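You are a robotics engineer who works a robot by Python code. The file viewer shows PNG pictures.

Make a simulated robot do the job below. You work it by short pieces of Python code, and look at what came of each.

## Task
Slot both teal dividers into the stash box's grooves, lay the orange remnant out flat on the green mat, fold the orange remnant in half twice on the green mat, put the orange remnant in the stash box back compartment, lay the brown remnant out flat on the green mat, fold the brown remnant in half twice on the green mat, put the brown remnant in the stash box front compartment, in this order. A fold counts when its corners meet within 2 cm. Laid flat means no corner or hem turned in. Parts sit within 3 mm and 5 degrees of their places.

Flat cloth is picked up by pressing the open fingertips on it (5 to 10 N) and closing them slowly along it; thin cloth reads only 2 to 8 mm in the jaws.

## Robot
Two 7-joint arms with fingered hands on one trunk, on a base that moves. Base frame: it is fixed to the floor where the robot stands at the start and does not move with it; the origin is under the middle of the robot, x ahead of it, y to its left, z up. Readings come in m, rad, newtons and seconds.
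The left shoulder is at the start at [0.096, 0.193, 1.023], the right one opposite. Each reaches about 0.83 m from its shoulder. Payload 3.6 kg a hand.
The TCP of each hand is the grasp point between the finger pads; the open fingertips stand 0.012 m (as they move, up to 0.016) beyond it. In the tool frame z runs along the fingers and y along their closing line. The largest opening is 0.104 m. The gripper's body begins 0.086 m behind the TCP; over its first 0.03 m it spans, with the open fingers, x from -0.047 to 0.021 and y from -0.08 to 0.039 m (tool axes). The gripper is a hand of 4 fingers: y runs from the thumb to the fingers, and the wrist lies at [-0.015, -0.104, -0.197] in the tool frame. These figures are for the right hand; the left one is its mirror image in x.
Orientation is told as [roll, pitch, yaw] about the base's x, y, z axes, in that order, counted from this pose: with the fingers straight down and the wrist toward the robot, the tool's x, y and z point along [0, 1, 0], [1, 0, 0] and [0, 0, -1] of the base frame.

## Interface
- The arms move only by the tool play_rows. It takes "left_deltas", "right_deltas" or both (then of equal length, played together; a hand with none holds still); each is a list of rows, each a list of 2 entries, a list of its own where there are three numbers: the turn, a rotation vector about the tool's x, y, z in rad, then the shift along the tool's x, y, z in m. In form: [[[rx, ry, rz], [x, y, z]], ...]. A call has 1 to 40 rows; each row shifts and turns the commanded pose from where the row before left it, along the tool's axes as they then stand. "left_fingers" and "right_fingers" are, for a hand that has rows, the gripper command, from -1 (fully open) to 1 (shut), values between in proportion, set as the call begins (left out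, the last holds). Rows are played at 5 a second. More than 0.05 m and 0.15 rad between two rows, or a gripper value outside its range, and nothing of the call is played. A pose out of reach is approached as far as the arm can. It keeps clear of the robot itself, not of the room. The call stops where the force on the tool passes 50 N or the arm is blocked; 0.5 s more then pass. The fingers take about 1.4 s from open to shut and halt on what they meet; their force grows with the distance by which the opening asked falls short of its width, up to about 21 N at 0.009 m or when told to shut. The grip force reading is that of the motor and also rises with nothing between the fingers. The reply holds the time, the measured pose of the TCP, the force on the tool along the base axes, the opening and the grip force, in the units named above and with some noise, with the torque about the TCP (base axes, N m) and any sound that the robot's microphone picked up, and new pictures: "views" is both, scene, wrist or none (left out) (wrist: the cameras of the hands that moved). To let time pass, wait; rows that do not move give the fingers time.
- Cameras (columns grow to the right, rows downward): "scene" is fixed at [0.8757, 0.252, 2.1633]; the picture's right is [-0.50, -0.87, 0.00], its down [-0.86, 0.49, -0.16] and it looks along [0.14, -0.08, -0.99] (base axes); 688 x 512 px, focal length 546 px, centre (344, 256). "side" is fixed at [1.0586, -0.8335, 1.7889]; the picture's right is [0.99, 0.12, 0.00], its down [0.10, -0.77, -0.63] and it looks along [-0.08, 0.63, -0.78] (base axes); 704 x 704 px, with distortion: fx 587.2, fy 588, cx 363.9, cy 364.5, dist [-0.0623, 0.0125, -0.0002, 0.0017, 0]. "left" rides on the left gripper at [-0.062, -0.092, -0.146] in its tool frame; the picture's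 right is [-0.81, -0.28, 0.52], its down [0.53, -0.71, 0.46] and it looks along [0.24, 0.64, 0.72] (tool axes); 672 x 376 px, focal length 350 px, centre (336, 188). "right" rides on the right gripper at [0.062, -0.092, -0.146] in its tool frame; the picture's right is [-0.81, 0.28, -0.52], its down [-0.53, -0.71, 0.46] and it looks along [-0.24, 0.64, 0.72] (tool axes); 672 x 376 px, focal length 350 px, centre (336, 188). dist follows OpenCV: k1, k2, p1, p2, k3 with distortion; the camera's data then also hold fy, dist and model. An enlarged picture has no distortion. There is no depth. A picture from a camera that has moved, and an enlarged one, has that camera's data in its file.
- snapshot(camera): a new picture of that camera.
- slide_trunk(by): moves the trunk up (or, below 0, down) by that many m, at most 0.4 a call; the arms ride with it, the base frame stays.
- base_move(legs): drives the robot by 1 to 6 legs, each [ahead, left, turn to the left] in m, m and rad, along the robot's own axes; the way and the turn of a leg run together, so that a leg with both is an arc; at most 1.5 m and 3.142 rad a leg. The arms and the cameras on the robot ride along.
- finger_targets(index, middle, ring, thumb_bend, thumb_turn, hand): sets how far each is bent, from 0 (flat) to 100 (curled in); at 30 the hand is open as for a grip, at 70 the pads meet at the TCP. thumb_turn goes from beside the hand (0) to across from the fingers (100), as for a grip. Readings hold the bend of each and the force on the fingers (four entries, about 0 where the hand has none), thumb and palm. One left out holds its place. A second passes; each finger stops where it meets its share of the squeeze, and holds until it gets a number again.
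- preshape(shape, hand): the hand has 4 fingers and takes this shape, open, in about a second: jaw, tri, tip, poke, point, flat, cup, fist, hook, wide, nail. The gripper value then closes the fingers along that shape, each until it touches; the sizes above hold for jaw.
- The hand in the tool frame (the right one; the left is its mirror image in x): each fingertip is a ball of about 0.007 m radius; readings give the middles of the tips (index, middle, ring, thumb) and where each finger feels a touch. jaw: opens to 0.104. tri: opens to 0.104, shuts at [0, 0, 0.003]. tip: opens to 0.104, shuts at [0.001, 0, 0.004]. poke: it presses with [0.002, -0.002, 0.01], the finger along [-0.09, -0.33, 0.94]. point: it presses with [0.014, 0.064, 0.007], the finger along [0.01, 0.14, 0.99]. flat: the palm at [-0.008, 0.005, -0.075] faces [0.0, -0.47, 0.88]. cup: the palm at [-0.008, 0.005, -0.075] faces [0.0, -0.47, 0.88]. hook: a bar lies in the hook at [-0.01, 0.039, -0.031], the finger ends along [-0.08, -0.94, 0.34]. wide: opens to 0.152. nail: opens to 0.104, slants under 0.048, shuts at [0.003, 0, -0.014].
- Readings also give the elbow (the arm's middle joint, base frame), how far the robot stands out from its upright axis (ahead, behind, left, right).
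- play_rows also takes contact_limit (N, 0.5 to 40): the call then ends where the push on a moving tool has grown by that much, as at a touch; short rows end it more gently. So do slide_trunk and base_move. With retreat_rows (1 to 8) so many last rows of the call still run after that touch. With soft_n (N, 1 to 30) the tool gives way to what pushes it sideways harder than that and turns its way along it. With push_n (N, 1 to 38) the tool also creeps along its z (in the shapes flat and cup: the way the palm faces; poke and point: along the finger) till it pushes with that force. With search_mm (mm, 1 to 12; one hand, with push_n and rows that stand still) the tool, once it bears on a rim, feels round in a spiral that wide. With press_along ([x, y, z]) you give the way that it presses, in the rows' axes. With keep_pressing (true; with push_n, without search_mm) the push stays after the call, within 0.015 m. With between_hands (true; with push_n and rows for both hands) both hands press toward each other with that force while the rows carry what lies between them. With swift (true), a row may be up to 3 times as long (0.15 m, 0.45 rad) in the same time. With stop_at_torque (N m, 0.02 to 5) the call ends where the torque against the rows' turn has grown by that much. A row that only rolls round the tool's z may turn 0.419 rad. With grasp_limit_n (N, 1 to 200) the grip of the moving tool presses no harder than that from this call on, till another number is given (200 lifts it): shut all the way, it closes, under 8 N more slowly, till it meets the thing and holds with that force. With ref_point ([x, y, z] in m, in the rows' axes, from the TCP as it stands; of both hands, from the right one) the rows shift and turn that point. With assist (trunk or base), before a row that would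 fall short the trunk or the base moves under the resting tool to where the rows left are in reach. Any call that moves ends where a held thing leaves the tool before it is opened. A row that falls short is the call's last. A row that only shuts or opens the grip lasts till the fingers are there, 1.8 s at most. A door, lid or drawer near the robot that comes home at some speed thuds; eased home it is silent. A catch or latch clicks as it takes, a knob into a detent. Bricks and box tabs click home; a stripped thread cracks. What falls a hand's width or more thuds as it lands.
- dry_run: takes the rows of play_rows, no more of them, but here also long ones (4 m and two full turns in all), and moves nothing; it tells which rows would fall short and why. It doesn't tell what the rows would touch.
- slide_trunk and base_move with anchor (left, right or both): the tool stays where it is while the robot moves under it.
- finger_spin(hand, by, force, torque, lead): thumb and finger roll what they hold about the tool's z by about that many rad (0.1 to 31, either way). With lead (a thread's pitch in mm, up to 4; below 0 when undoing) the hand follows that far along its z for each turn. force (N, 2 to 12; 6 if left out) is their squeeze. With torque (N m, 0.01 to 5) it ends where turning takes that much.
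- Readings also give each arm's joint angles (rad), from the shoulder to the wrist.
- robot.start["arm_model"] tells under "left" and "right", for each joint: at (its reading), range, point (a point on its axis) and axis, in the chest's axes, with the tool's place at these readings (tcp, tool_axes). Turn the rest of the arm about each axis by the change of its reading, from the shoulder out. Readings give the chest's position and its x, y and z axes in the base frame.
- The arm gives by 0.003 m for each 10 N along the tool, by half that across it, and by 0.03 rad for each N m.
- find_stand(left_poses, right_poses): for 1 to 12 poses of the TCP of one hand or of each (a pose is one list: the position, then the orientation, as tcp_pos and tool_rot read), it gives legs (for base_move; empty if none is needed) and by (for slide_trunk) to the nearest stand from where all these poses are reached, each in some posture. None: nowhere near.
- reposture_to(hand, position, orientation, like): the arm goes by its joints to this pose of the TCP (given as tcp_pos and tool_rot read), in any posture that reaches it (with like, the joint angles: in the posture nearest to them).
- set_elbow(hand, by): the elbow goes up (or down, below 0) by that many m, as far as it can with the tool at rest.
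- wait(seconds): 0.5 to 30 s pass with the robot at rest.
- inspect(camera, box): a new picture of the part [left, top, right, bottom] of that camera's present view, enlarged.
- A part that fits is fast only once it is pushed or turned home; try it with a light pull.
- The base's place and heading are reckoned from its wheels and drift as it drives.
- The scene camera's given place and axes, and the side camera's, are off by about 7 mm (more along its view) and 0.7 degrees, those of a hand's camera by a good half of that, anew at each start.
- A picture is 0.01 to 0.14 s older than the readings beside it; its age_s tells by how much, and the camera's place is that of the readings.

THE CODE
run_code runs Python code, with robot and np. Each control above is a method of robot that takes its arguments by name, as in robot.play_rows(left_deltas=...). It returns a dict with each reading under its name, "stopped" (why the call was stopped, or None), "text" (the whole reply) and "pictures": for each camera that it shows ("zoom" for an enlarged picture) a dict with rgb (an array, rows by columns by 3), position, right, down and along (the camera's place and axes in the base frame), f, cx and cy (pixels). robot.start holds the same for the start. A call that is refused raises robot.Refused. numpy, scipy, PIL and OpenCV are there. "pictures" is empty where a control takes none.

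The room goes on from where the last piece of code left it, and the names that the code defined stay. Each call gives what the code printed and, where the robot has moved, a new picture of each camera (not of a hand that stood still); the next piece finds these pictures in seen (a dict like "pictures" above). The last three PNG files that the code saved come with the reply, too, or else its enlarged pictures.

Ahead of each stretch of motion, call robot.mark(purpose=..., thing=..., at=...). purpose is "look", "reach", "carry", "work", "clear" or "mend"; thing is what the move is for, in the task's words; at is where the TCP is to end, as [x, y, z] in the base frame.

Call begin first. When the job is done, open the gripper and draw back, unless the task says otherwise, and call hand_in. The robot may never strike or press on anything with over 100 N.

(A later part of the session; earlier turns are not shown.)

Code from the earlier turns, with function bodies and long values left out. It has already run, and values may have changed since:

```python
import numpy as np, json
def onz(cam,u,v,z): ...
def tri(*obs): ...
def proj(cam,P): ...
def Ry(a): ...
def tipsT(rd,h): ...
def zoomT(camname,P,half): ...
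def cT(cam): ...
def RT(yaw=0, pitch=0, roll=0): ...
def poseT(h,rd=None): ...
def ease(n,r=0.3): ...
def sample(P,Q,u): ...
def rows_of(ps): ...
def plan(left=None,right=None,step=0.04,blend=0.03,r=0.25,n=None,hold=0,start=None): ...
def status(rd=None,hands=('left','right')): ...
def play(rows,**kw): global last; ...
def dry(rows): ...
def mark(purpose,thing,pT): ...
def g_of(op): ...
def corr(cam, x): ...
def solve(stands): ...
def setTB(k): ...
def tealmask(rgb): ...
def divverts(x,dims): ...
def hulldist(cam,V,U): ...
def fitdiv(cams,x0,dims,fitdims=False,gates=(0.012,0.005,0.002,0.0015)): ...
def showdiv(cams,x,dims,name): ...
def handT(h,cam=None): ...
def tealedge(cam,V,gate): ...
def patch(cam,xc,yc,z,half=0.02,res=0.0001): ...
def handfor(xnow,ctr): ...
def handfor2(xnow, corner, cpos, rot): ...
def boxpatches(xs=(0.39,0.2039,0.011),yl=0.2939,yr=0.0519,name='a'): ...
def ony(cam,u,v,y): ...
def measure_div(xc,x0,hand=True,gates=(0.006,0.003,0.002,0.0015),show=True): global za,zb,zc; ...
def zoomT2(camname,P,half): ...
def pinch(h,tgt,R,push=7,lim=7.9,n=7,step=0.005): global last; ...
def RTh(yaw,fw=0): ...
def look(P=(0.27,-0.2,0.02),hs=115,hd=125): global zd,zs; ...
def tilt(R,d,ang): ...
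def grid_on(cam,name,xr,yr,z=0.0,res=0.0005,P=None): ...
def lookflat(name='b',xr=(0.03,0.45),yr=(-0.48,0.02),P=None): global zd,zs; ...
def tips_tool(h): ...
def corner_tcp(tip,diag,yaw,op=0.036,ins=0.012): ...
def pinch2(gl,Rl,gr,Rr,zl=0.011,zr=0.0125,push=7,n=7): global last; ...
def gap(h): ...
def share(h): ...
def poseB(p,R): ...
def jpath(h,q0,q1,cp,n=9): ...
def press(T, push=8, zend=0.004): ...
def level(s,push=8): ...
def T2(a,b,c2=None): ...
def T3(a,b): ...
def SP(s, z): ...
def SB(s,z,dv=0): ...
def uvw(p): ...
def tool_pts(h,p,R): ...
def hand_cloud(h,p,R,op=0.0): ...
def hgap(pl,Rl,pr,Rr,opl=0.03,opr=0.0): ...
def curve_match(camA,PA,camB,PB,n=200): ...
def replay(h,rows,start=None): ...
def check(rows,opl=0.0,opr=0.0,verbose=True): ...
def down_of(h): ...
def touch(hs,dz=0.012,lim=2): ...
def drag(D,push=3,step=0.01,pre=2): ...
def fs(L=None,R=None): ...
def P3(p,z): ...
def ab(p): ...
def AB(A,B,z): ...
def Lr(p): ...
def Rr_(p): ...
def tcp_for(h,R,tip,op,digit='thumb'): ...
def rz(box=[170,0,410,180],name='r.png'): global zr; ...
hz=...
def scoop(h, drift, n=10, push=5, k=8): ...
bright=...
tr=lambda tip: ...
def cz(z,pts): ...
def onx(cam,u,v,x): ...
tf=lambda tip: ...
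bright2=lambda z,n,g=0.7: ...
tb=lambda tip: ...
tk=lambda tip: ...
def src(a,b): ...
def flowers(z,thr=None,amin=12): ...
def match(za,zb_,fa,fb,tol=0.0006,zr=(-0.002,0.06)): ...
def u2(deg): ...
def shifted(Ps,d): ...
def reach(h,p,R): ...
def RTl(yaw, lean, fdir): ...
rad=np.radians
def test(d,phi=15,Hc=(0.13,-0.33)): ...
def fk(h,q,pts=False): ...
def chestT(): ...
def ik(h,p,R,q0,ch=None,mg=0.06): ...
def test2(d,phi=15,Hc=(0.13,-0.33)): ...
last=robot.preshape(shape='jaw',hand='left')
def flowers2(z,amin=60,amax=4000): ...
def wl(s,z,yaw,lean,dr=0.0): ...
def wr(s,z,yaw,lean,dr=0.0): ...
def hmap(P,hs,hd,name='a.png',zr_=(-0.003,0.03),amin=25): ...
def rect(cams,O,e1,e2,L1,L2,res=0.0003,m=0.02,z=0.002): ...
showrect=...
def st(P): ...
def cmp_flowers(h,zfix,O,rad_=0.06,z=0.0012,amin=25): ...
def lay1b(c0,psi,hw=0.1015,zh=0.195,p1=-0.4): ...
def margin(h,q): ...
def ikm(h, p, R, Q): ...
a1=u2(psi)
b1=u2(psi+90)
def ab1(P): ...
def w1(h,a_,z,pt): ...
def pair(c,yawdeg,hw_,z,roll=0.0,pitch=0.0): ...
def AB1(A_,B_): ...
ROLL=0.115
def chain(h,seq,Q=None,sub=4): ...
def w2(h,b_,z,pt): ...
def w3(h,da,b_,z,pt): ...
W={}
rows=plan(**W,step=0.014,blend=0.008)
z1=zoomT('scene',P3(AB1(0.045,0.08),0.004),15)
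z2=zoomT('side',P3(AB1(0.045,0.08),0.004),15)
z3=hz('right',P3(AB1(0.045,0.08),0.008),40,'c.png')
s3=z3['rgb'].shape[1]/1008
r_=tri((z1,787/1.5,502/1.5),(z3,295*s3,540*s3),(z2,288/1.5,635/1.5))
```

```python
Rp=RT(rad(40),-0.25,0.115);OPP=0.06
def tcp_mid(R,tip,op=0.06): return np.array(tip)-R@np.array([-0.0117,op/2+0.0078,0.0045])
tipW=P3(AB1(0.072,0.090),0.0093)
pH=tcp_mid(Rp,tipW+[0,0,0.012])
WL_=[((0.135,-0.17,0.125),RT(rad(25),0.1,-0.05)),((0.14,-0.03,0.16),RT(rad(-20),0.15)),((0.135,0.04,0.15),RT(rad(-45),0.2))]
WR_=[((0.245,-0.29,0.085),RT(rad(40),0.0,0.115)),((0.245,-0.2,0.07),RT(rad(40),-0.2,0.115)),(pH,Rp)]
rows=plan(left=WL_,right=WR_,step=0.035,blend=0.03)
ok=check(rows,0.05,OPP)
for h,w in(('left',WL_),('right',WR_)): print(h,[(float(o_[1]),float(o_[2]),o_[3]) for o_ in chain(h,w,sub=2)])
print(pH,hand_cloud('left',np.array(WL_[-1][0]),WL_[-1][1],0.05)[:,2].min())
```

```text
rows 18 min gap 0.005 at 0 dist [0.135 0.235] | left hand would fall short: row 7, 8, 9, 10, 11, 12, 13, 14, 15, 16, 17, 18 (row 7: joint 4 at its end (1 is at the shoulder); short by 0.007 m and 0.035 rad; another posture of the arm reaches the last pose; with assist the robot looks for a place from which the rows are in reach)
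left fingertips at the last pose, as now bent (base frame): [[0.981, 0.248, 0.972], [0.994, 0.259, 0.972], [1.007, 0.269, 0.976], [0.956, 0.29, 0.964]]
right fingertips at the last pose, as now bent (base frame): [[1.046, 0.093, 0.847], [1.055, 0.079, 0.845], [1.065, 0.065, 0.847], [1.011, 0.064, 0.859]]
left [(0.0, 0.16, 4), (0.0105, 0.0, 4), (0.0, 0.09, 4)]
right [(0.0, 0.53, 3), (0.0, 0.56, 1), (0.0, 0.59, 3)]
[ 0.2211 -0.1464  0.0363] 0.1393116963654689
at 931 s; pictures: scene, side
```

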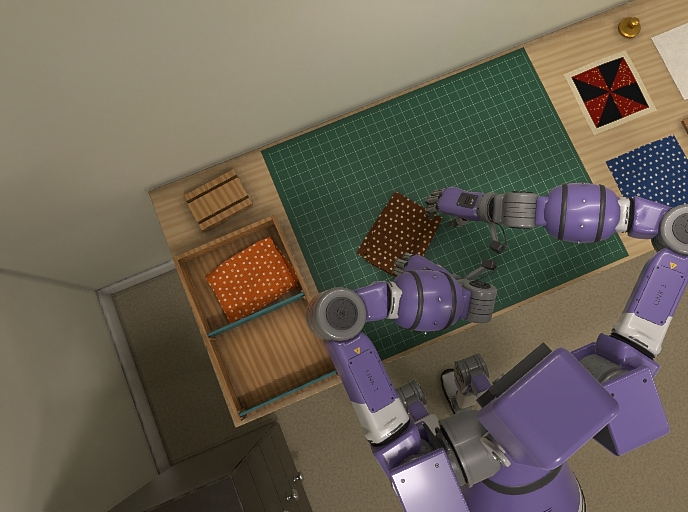

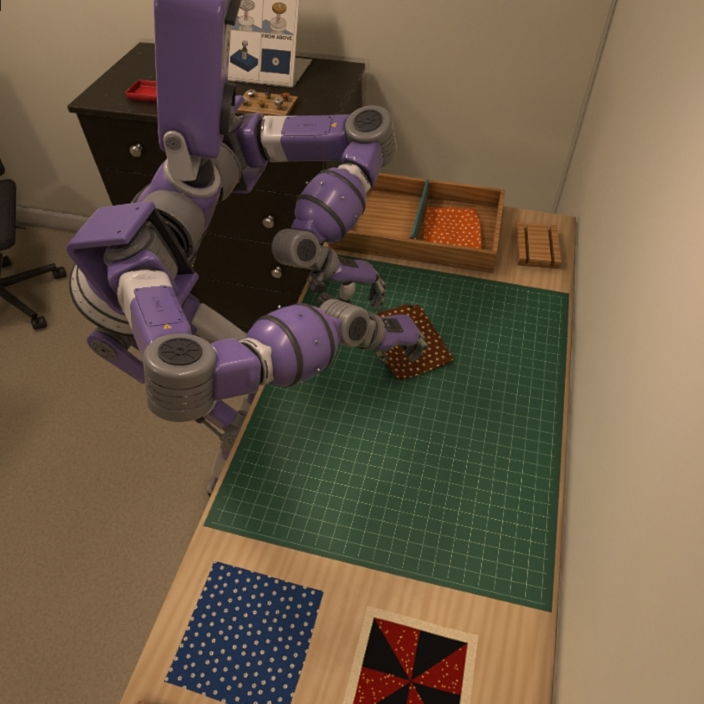

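```python
WL_=[((0.16,-0.15,0.115),RT(rad(25),0.0,-0.05)),((0.2,-0.03,0.14),RT(rad(-20),0.0)),((0.205,0.04,0.14),RT(rad(-50),0.05))]
WR_=[((0.25,-0.295,0.085),RT(rad(40),0.0,0.115)),((0.26,-0.215,0.07),RT(rad(40),-0.2,0.115)),(pH,Rp)]
rows=plan(left=WL_,right=WR_,step=0.035,blend=0.03)
ok=check(rows,0.05,OPP)
for h,w in(('left',WL_),('right',WR_)): print(h,[(float(o_[1]),float(o_[2]),o_[3]) for o_ in chain(h,w,sub=2)])
if ok:
    mark('reach','brown remnant',pH)
    play(rows,left_fingers=g_of(0.05),right_fingers=g_of(OPP))
    print([ab1(t) for t in tipsT(last,'right')])
    z1=zoomT('scene',P3(AB1(0.055,0.07),0.004),22);bright2(z1,'a.png',0.5)
    z3=hz('right',P3(AB1(0.06,0.08),0.008),90,'b.png');bright(z3,'b.png',0.5)
    z4=hz('left',P3(AB1(0.045,0.04),0.008),70,'c.png');bright(z4,'c.png',0.5)
```

```text
rows 19 min gap 0.003 at 0 dist [0.135 0.214] | every row is in reach
left [(0.0, 0.23, 4), (0.0, 0.17, 4), (0.0, 0.38, 1)]
right [(0.0, 0.53, 3), (0.0, 0.57, 1), (0.0, 0.57, 3)]
left T [0.2044 0.0385 0.1411] rpy [ 0.003 -0.047 -0.874] F [ 0.4  0.3 -0.7] M [-0.02, -0.01, 0.01] open 0.0495 grip 0.0 ff [0.0, 0.0, 0.0, 0.0, 0.0, 0.0] elbow [-0.11  0.27  0.33] q [ 2.45  1.33 -1.83  1.95  1.87 -0.93 -0.34]
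right T [ 0.2211 -0.1476  0.0358] rpy [0.114 0.25  0.702] F [-0.4 -0.2 -0.5] M [-0.01, -0.01, 0.03] open 0.0594 grip 0.1 ff [0.1, 0.0, 0.0, 0.0, 0.1, 0.0] elbow [ 0.1  -0.46  0.36] q [ 2.36  0.24 -2.04  1.61  1.62 -0.79  0.72]
  > left joints allow a turn about the tool's z of: [2.793, -2.967]
  > right joints allow a turn about the tool's z of: [1.571, -1.571]
  > stops so far: 1, the hardest at 63 N
[array([0.0543, 0.0891, 0.0239]), array([0.0722, 0.0891, 0.0223]), array([0.0895, 0.0901, 0.0228]), array([0.0616, 0.0163, 0.0425])]
at 935 s; pictures: scene, right, left, side, a.png, b.png, c.png
```

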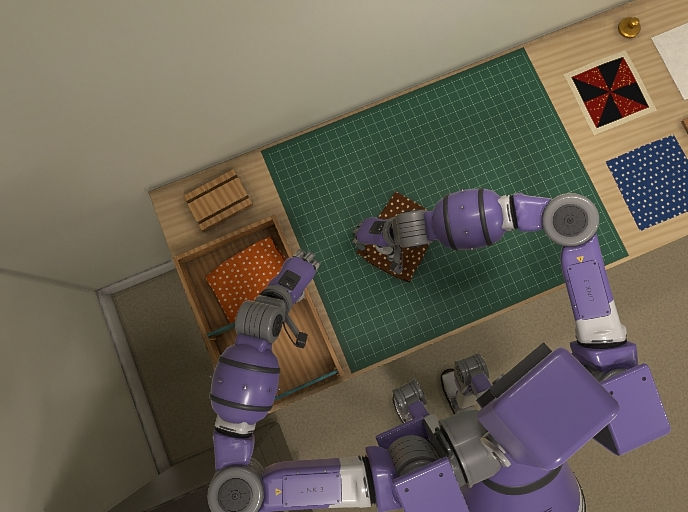

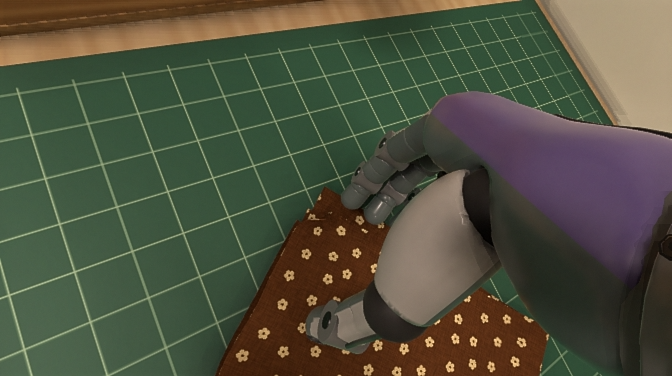

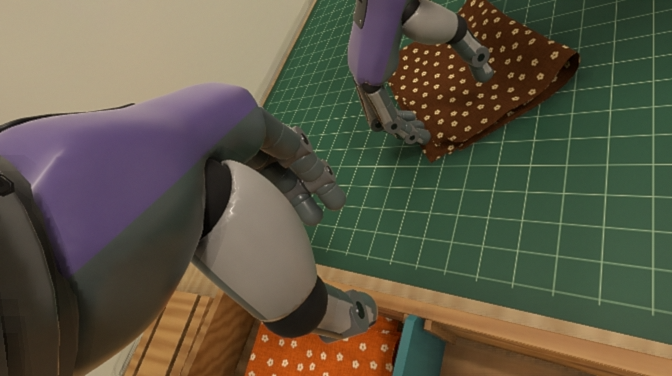

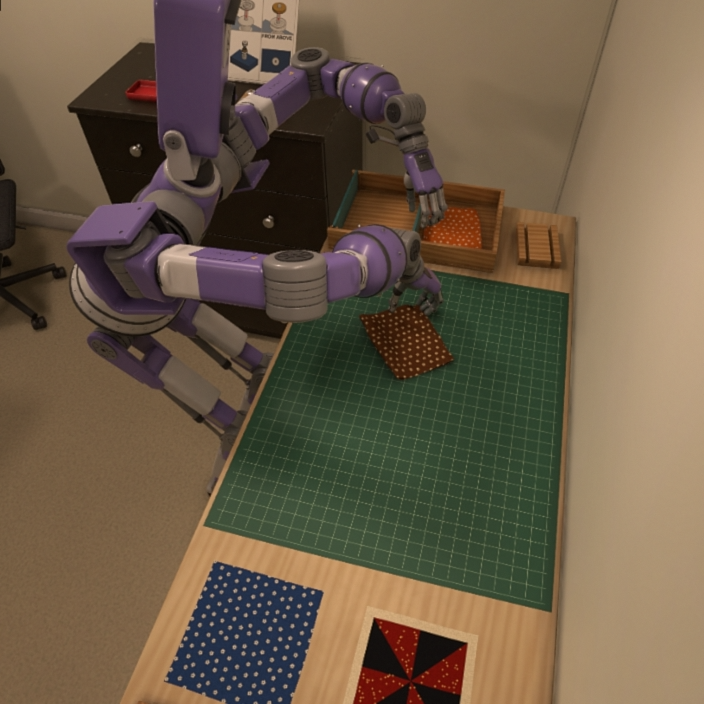

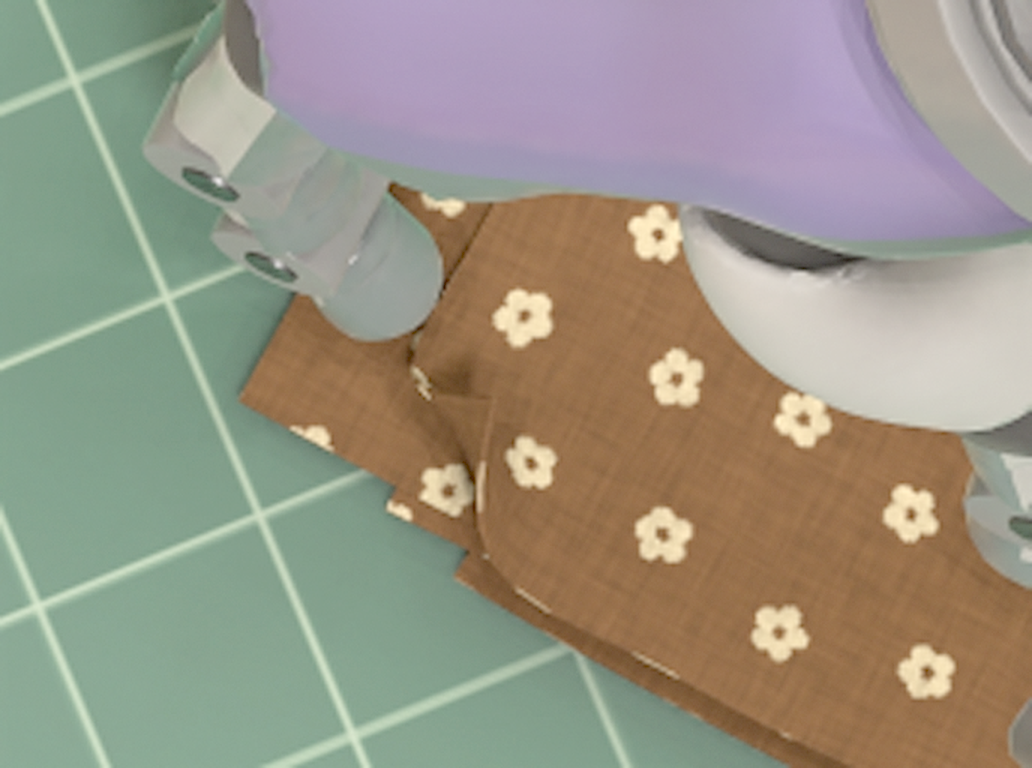

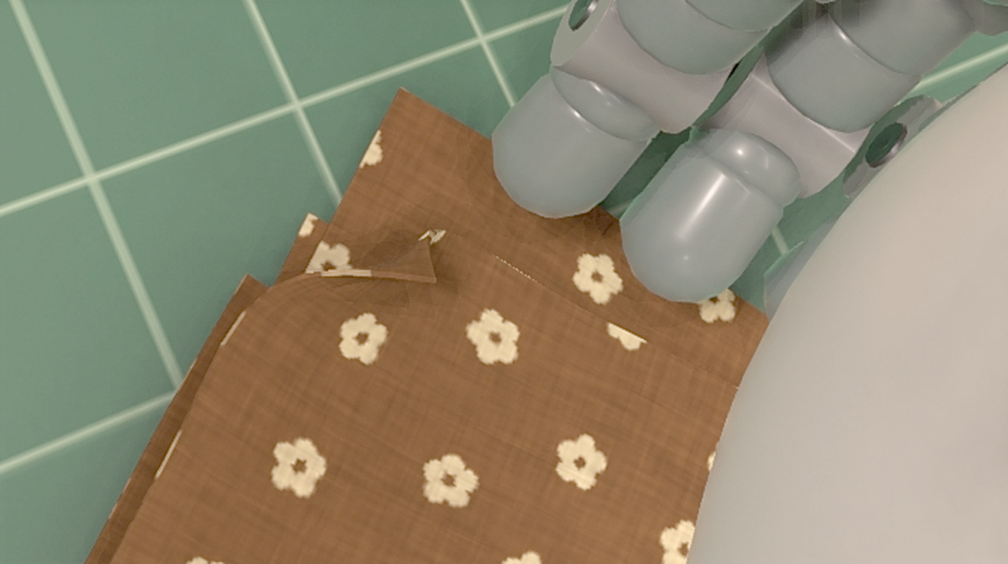

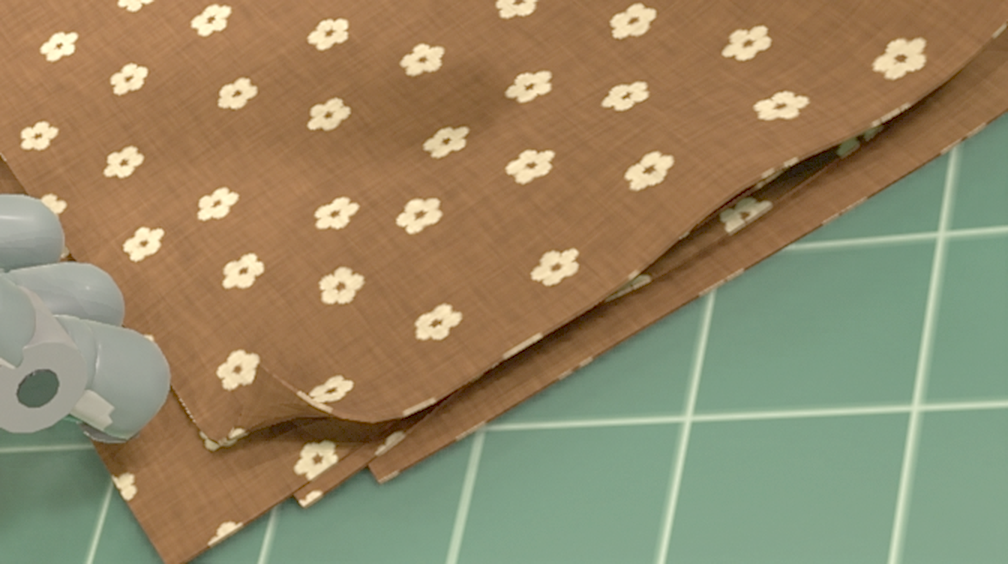

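```python
z5=hz('left',P3(AB1(0.035,-0.035),0.008),40,'c.png');bright(z5,'c0.png',0.5)
def corner_views(Pc,hw_=18):
    z1=zoomT('scene',P3(Pc,0.004),hw_);bright2(z1,'a.png',0.5)
    z4=hz('left',P3(Pc-0.06*b1,0.008),95,'b.png');bright(z4,'b.png',0.5)
    return z1,z4
mark('work','brown remnant',tcp_mid(Rp,tipW+P3(-0.009*a1-0.014*b1,0)))
pW=tcp_mid(Rp,tipW+P3(0.0005*b1,-0.004))
play(plan(right=[(pW,Rp)],step=0.005,r=0),contact_limit=2)
print([ab1(t) for t in tipsT(last,'right')])
drag({'right':-0.005*a1-0.009*b1},push=2.5,step=0.004,pre=1)
print([ab1(t) for t in tipsT(last,'right')])
z1,z4=corner_views(AB1(0.045,0.07))
import shutil;shutil.copy('c0.png','c.png')
```

```text
STOPPED: stopped in row 4 (right hand): the force on the tool changed by as much as was asked; the commanded pose now lies on the row's line, as far along as the tool got
right T [ 0.2211 -0.1454  0.0225] rpy [0.115 0.249 0.698] F [-0.3  0.3  1.8] M [0.02, -0.05, -0.02] open 0.0595 grip 0.1 ff [0.0, 0.0, 0.0, 0.0, 0.0, 0.1] elbow [ 0.1  -0.45  0.35] q [ 2.33  0.23 -2.05  1.6   1.59 -0.77  0.74]
  > right joints allow a turn about the tool's z of: [1.745, -1.571]
  > stops so far: 1, the hardest at 63 N
  > stopped in row 4 (right hand): the force on the tool changed by as much as was asked; the commanded pose now lies on the row's line, as far along as the tool got
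[array([0.0529, 0.0905, 0.0107]), array([0.0707, 0.0904, 0.009 ]), array([0.088 , 0.0914, 0.0095]), array([0.0599, 0.0176, 0.0292])]
right T [ 0.2118 -0.1472  0.0225] rpy [0.115 0.244 0.697] F [0.2 0.5 2.8] M [0.05, -0.15, 0.03] open 0.0613 grip 0.0 ff [0.0, 0.0, 0.0, 0.0, 0.0, 0.0] elbow [ 0.1  -0.46  0.35] q [ 2.34  0.25 -2.05  1.65  1.55 -0.76  0.79]
  > right joints allow a turn about the tool's z of: [1.745, -1.571]
  > stops so far: 1, the hardest at 63 N
[array([0.0483, 0.0824, 0.0108]), array([0.0662, 0.0828, 0.0083]), array([0.0835, 0.0831, 0.0097]), array([0.0553, 0.0094, 0.029 ])]
at 939 s; pictures: scene, right, side, a.png, b.png, c.png
```

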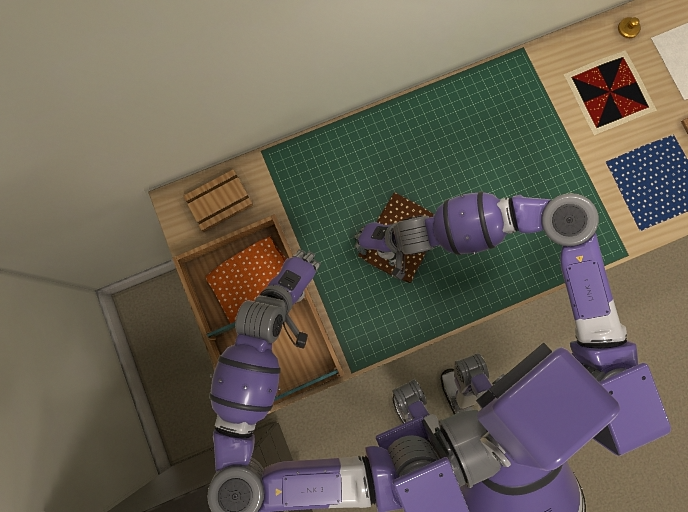

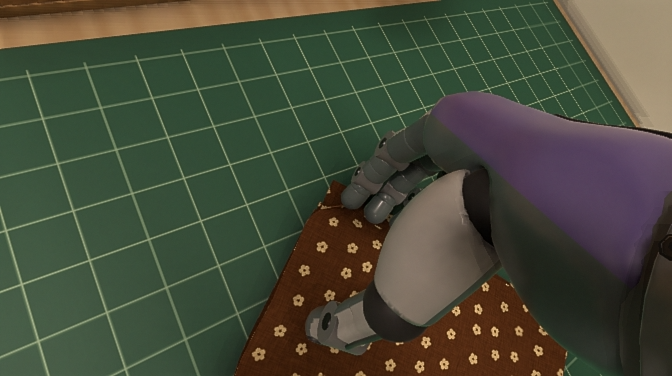

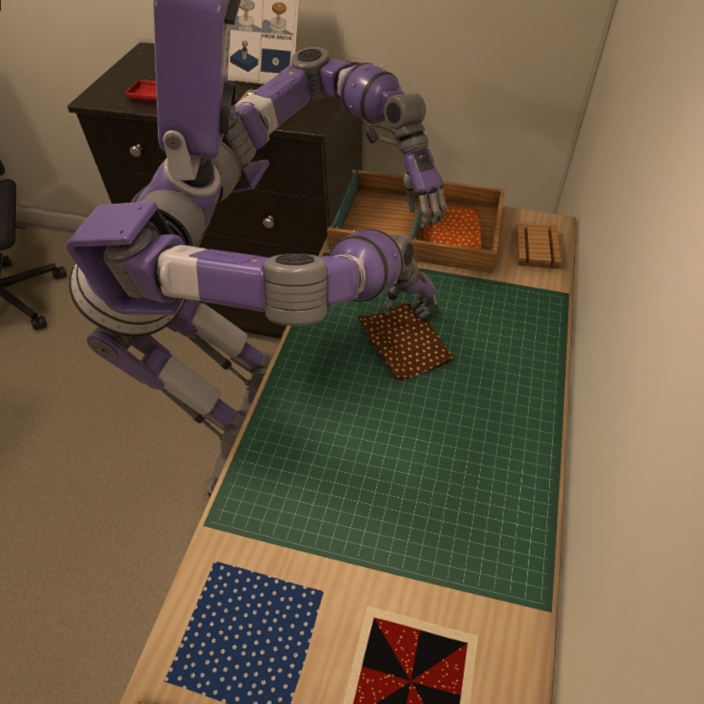

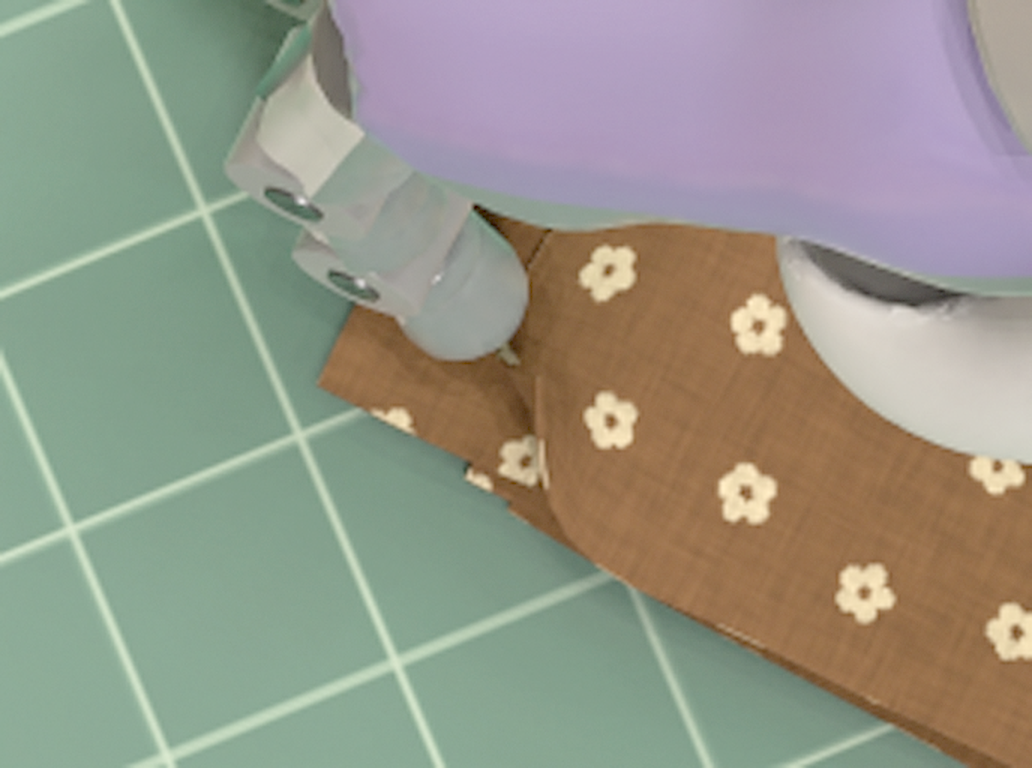

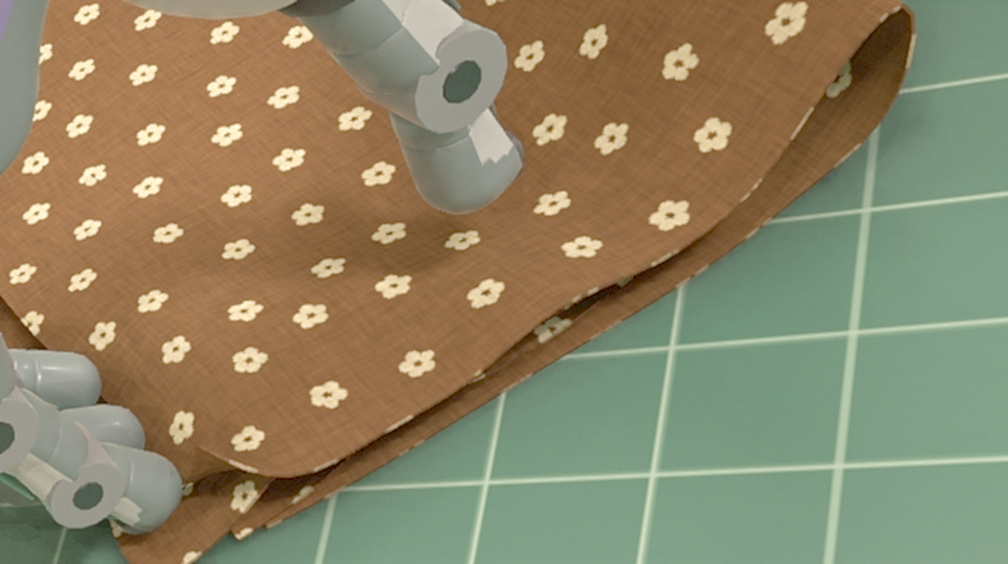

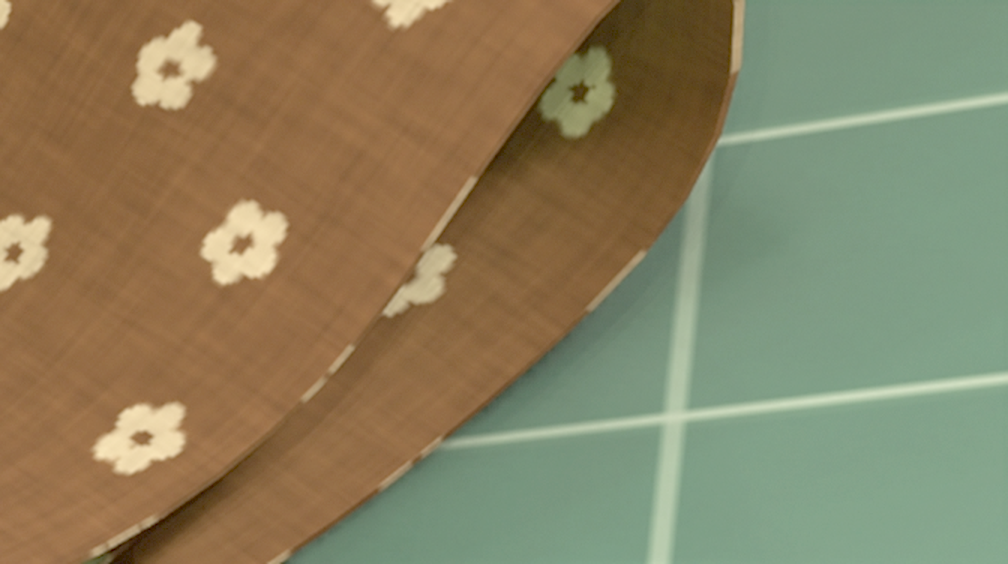

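```python
def cs(z,pts,zs):
    out={}
    for (nm,uv),zz in zip(pts.items(),zs): out[nm]=ab1(onz(z,uv[0]/1.5,uv[1]/1.5,zz))
    for nm,v in out.items(): print(nm,v)
    ks=list(out);print({ks[i]+'-'+ks[j]:round(float(np.linalg.norm(out[ks[i]]-out[ks[j]])),4) for i in range(len(ks)) for j in range(i)})
    return out
o_=cs(z1,{'W':(318,383),'Rc':(465,477),'N':(509,511)},(0.002,0.002,0.001))
drag({'right':-0.003*a1-0.009*b1},push=2.5,step=0.004,pre=0)
print([ab1(t) for t in tipsT(last,'right')])
z1,z4=corner_views(AB1(0.04,0.065))
```

```text
W [0.0366 0.0902 0.002 ]
Rc [0.0349 0.0724 0.002 ]
N [0.0339 0.0668 0.001 ]
{'Rc-W': 0.0179, 'N-W': 0.0236, 'N-Rc': 0.0058}
right T [ 0.2033 -0.1516  0.0225] rpy [0.114 0.245 0.697] F [1.  0.1 2.7] M [0.06, -0.09, 0.01] open 0.0612 grip 0.1 ff [0.1, 0.1, 0.1, 0.0, 0.0, 0.0] elbow [ 0.1  -0.46  0.35] q [ 2.35  0.26 -2.06  1.7   1.52 -0.76  0.83]
  > right joints allow a turn about the tool's z of: [1.745, -1.745]
  > stops so far: 1, the hardest at 63 N
[array([0.0462, 0.073 , 0.0108]), array([0.0637, 0.0727, 0.0084]), array([0.0813, 0.0738, 0.0096]), array([0.0531, 0.0001, 0.029 ])]
at 940 s; pictures: scene, right, side, a.png, b.png
```

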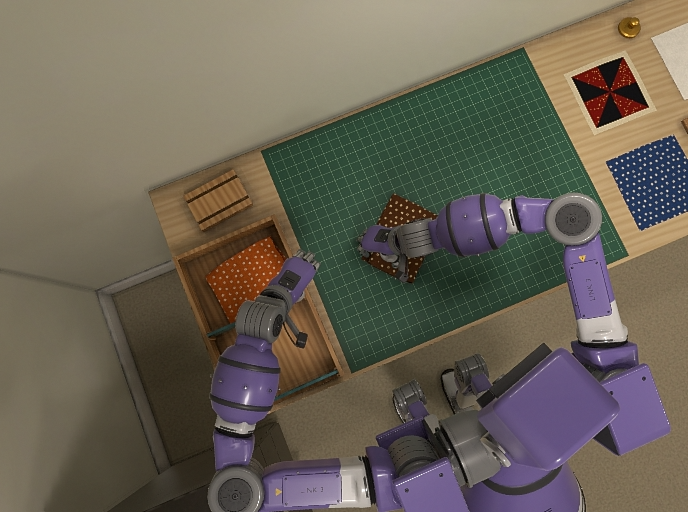

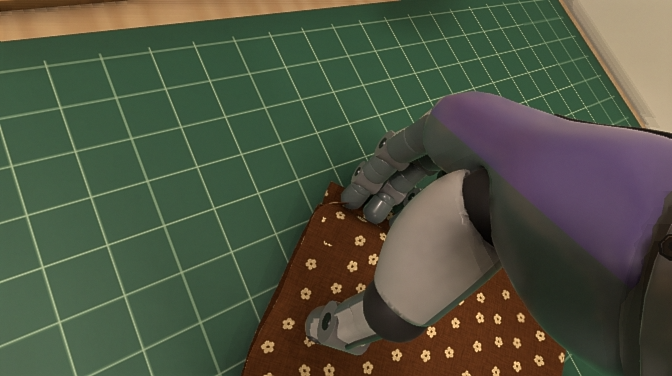

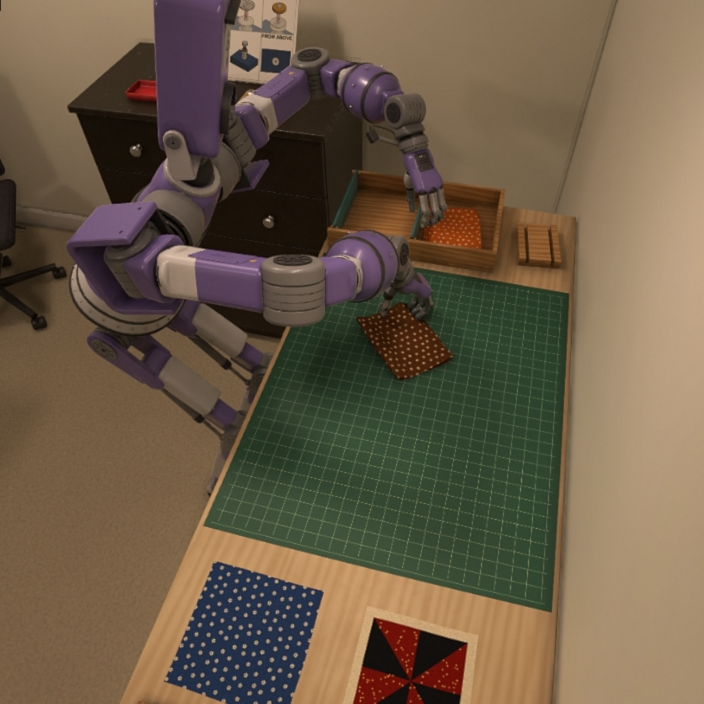

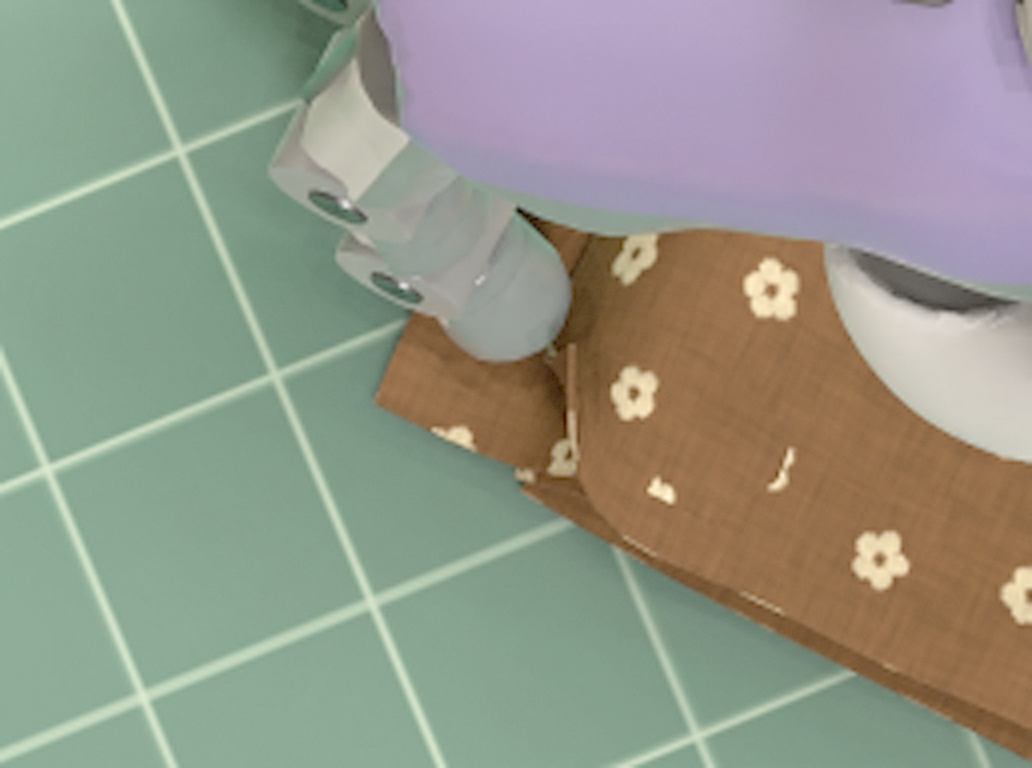

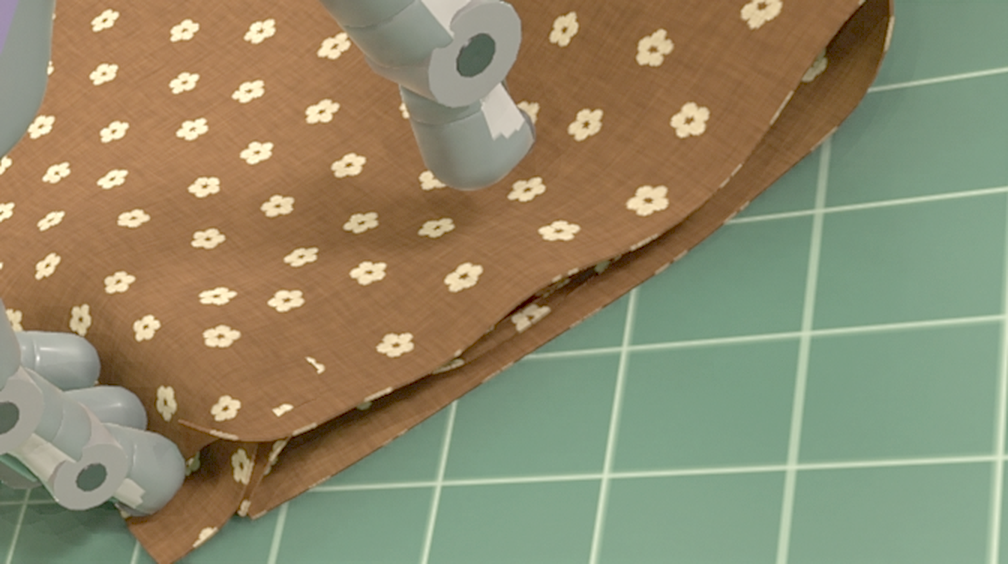

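```python
o_=cs(z1,{'W':(375,401),'Rc':(515,478),'N':(523,490)},(0.002,0.002,0.001))
s4=z4['rgb'].shape[1]/1008
for nm,u1,u2_ in [('flap flower',(635,393),(226,408)),('hem flower',(635,258),(166,402)),('f3',(772,290),(221,336)),('f4',(880,560),(396,344)),('Dtip',(570,345),(180,421)),('poke',(660,490),(281,410)),('f5',(1028,595),(464,277))]:
    r_=tri((z1,u1[0]/1.5,u1[1]/1.5),(z4,u2_[0]*s4,u2_[1]*s4));print(nm,ab1(r_[0]),r_[1])
z5=hz('left',P3(AB1(0.035,0.05),0.008),32,'a.png');bright(z5,'a.png',0.5)
z6=hz('right',P3(AB1(0.04,0.05),0.008),70,'b.png');bright(z6,'b.png',0.5)
z7,z8=hmap(P3(AB1(0.11,0.02),0.006),48,48,name='c.png')
print(last['right_bend'],tips_tool('right'))
```

```text
W [0.0332 0.0791 0.002 ]
Rc [0.0327 0.0628 0.002 ]
N [0.0321 0.0615 0.001 ]
{'Rc-W': 0.0163, 'N-W': 0.0177, 'N-Rc': 0.0017}
flap flower [0.0437 0.055  0.0165] [0.0006, 0.0006]
hem flower [0.0568 0.0615 0.0122] [0.0005, 0.0005]
f3 [0.0596 0.0474 0.016 ] [0.0006, 0.0006]
f4 [0.041  0.0254 0.0094] [0.0006, 0.0006]
Dtip [0.0446 0.0628 0.0193] [0.0007, 0.0007]
poke [0.036  0.0483 0.0169] [0.0005, 0.0005]
f5 [0.0443 0.0103 0.0109] [0.0007, 0.0007]
[47.0, 47.0, 47.0, 46.0, 100.0] [[ 0.0069  0.037   0.0036]
 [-0.0108  0.0373  0.004 ]
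 [-0.0281  0.0381  0.0005]
 [-0.0001 -0.0383  0.0028]]
at 940 s; pictures: a.png, b.png, c.png
```

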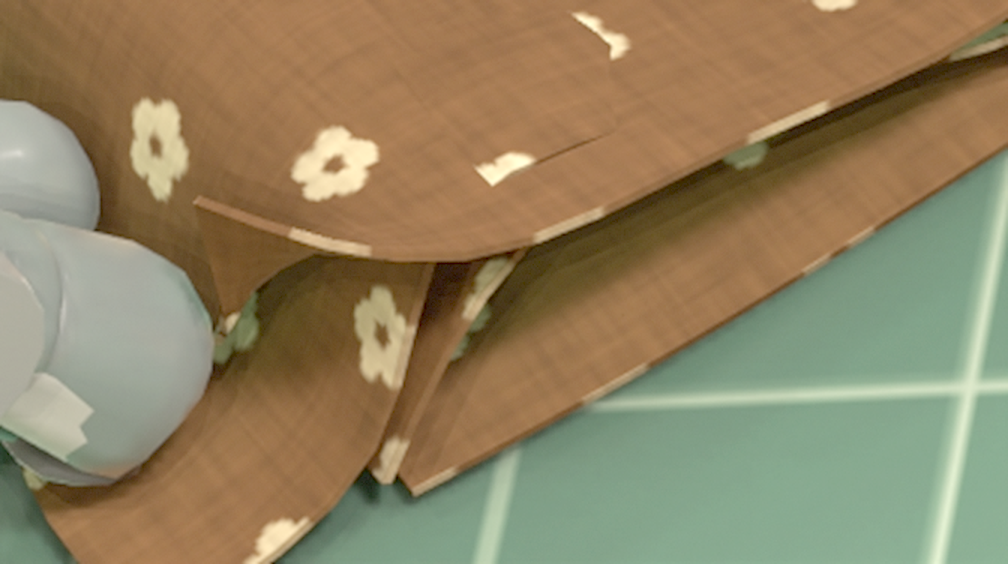

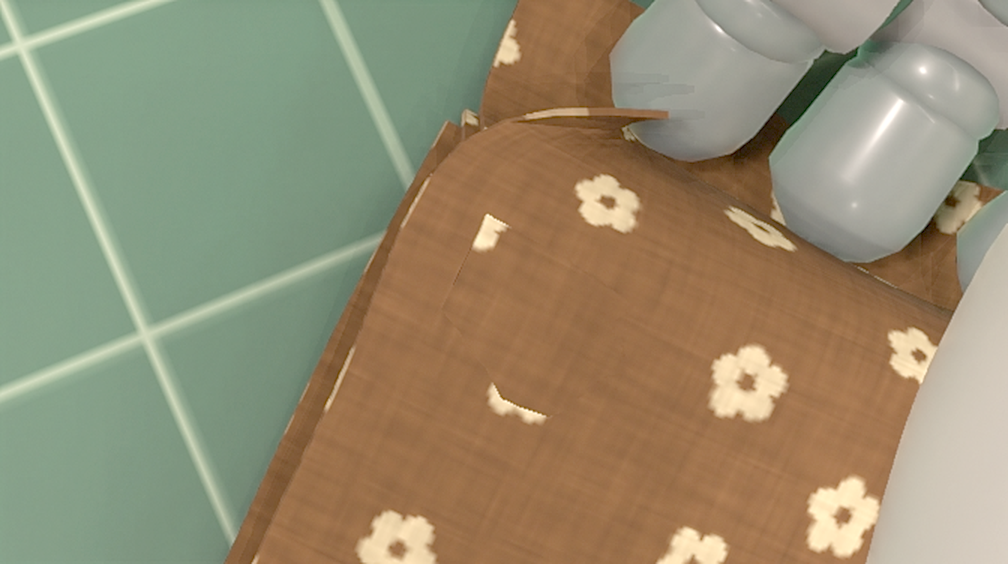

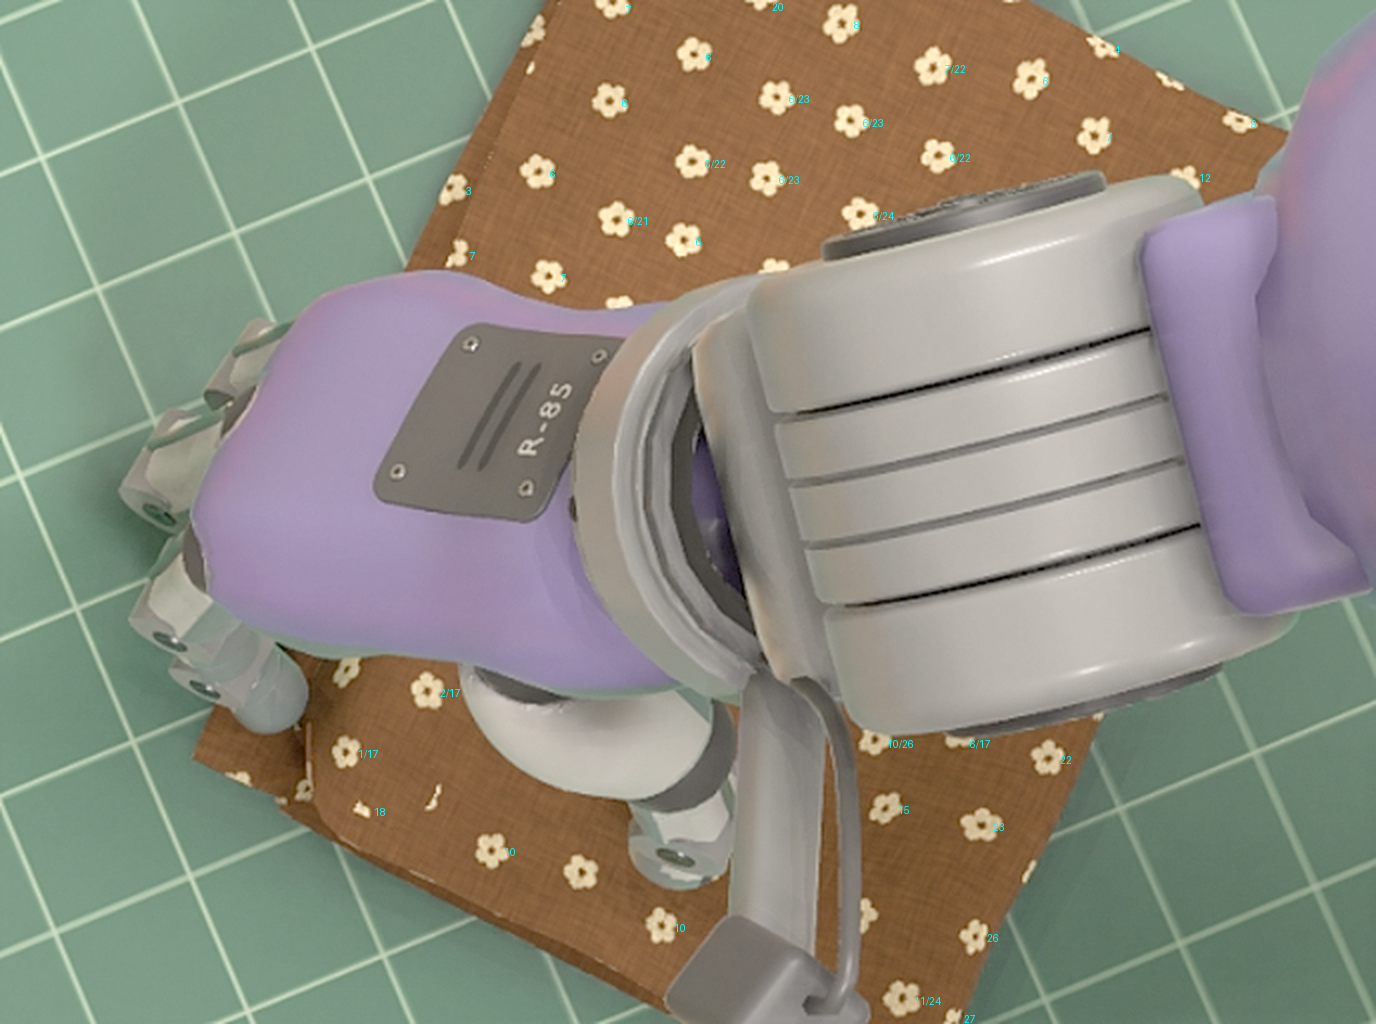

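```python
def rock(pitch,n=None,push=2.5,roll=0.115):
    # roll the right middle fingertip on the spot to a new pitch
    p,R=poseT('right');t=tips_tool('right')[1];c=p+R@t
    cur=-np.arcsin(np.clip(-R[2,1],-1,1))
    R2=RT(rad(40),pitch,roll);n=n or int(np.ceil(abs(pitch-cur)/0.07))+1
    ws=[]
    for i in range(1,n+1):
        pt=cur+(pitch-cur)*i/n;Ri=RT(rad(40),pt,roll);ci=c+P3(-0.007*(pt-cur)*b1,0);ws.append((ci-Ri@t,Ri))
    return cur,ws
cur,ws=rock(-0.52);print(cur,len(ws))
rows={'right_deltas':rows_of([poseT('right')]+ws)}
print(np.round(rows['right_deltas'],4))
print(check(rows,0.05,0.06))
c=hand_cloud('right',*ws[-1],0.06);print(np.sort(c[:,2])[:12])
```

```text
-0.245 5
[[[ 0.0548  0.0006  0.0048]
  [ 0.0002  0.0007 -0.0021]]

 [[ 0.0546 -0.      0.0063]
  [ 0.0002  0.0007 -0.0021]]

 [[ 0.0546  0.      0.0063]
  [ 0.0002  0.0007 -0.0022]]

 [[ 0.0546 -0.      0.0063]
  [ 0.0003  0.0007 -0.0022]]

 [[ 0.0546  0.      0.0063]
  [ 0.0003  0.0007 -0.0022]]]
rows 5 min gap 0.089 at 4 dist [0.216 0.223] | every row is in reach
True
[0.0051 0.0063 0.0074 0.0086 0.0097 0.0102 0.0109 0.0114 0.0125 0.0137 0.0148 0.016 ]
at 940 s; pictures: scene, side
```

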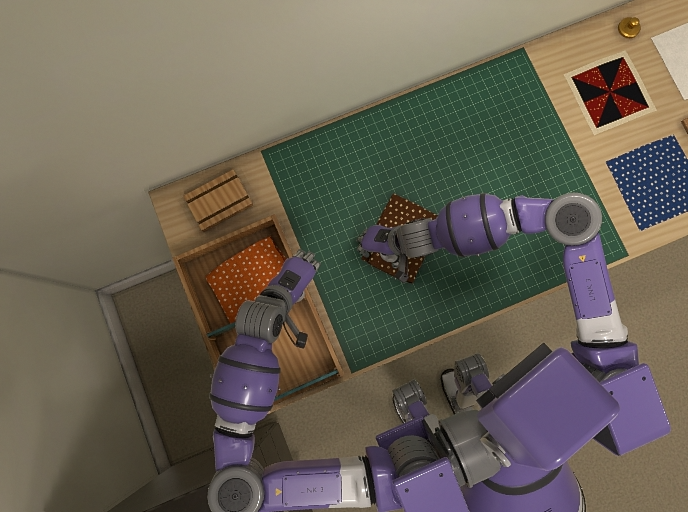

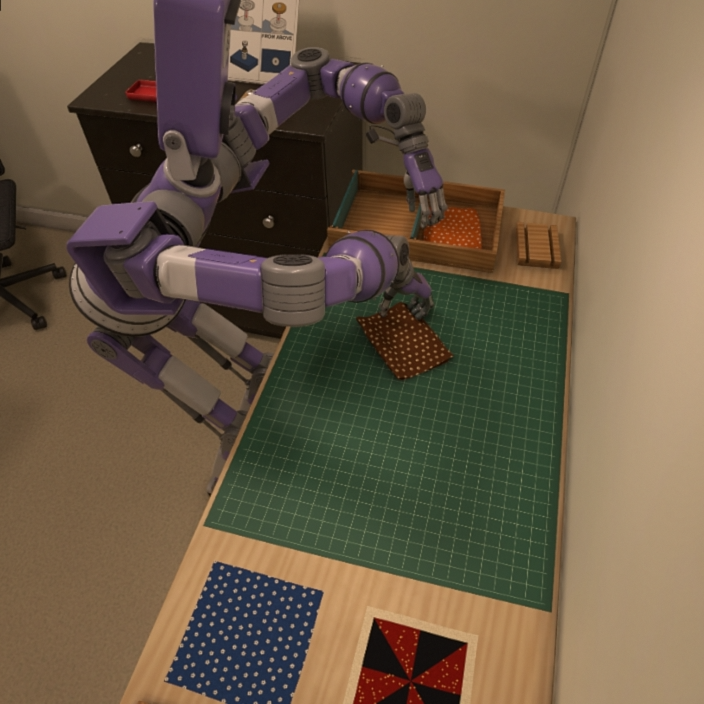

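```python
mark('work','brown remnant',ws[-1][0])
Rm=RT(rad(40),-0.38,0.115)
play(rows,push_n=2.5,press_along=[float(x) for x in Rm.T@np.array([0,0,-1.])])
print([ab1(t) for t in tipsT(last,'right')])
last=robot.finger_targets(thumb_bend=78,hand='right');status(hands=['right'])
print([ab1(t) for t in tipsT(last,'right')],last['right_bend'],tips_tool('right'))
z1,z4=corner_views(AB1(0.04,0.065))
```

```text
right T [ 0.2084 -0.1469  0.0301] rpy [0.114 0.522 0.696] F [ 0.9 -0.3  4.6] M [0.04, -0.16, 0.01] open 0.06 grip 0.0 ff [0.0, 0.0, 0.1, 0.0, 0.0, 0.1] elbow [ 0.1  -0.41  0.33] q [ 2.29  0.1  -1.98  1.35  1.86 -1.08  0.52]
  > right joints allow a turn about the tool's z of: [1.222, -1.222]
  > stops so far: 1, the hardest at 63 N
[array([0.046 , 0.0741, 0.0089]), array([0.0634, 0.0738, 0.0072]), array([0.081 , 0.0758, 0.0079]), array([0.0527, 0.0102, 0.0467])]
right T [ 0.208  -0.1468  0.0302] rpy [0.114 0.522 0.696] F [-0.4 -0.3  5.8] M [0.05, -0.16, -0.02] open 0.0161 grip 0.0 ff [0.0, 0.0, 0.0, 0.0, 0.0, 0.0] elbow [ 0.1  -0.41  0.33] q [ 2.29  0.11 -1.98  1.35  1.86 -1.08  0.52]
  > stops so far: 1, the hardest at 63 N
[array([0.0458, 0.0739, 0.009 ]), array([0.0633, 0.0732, 0.0086]), array([0.0808, 0.0756, 0.008 ]), array([0.0477, 0.0509, 0.0296])] [47.0, 48.0, 47.0, 79.0, 100.0] [[ 0.0066  0.0359  0.0045]
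 [-0.0109  0.0356  0.0032]
 [-0.0281  0.0381  0.0005]
 [ 0.0054  0.0058 -0.0021]]
at 942 s; pictures: scene, right, side, a.png, b.png
```

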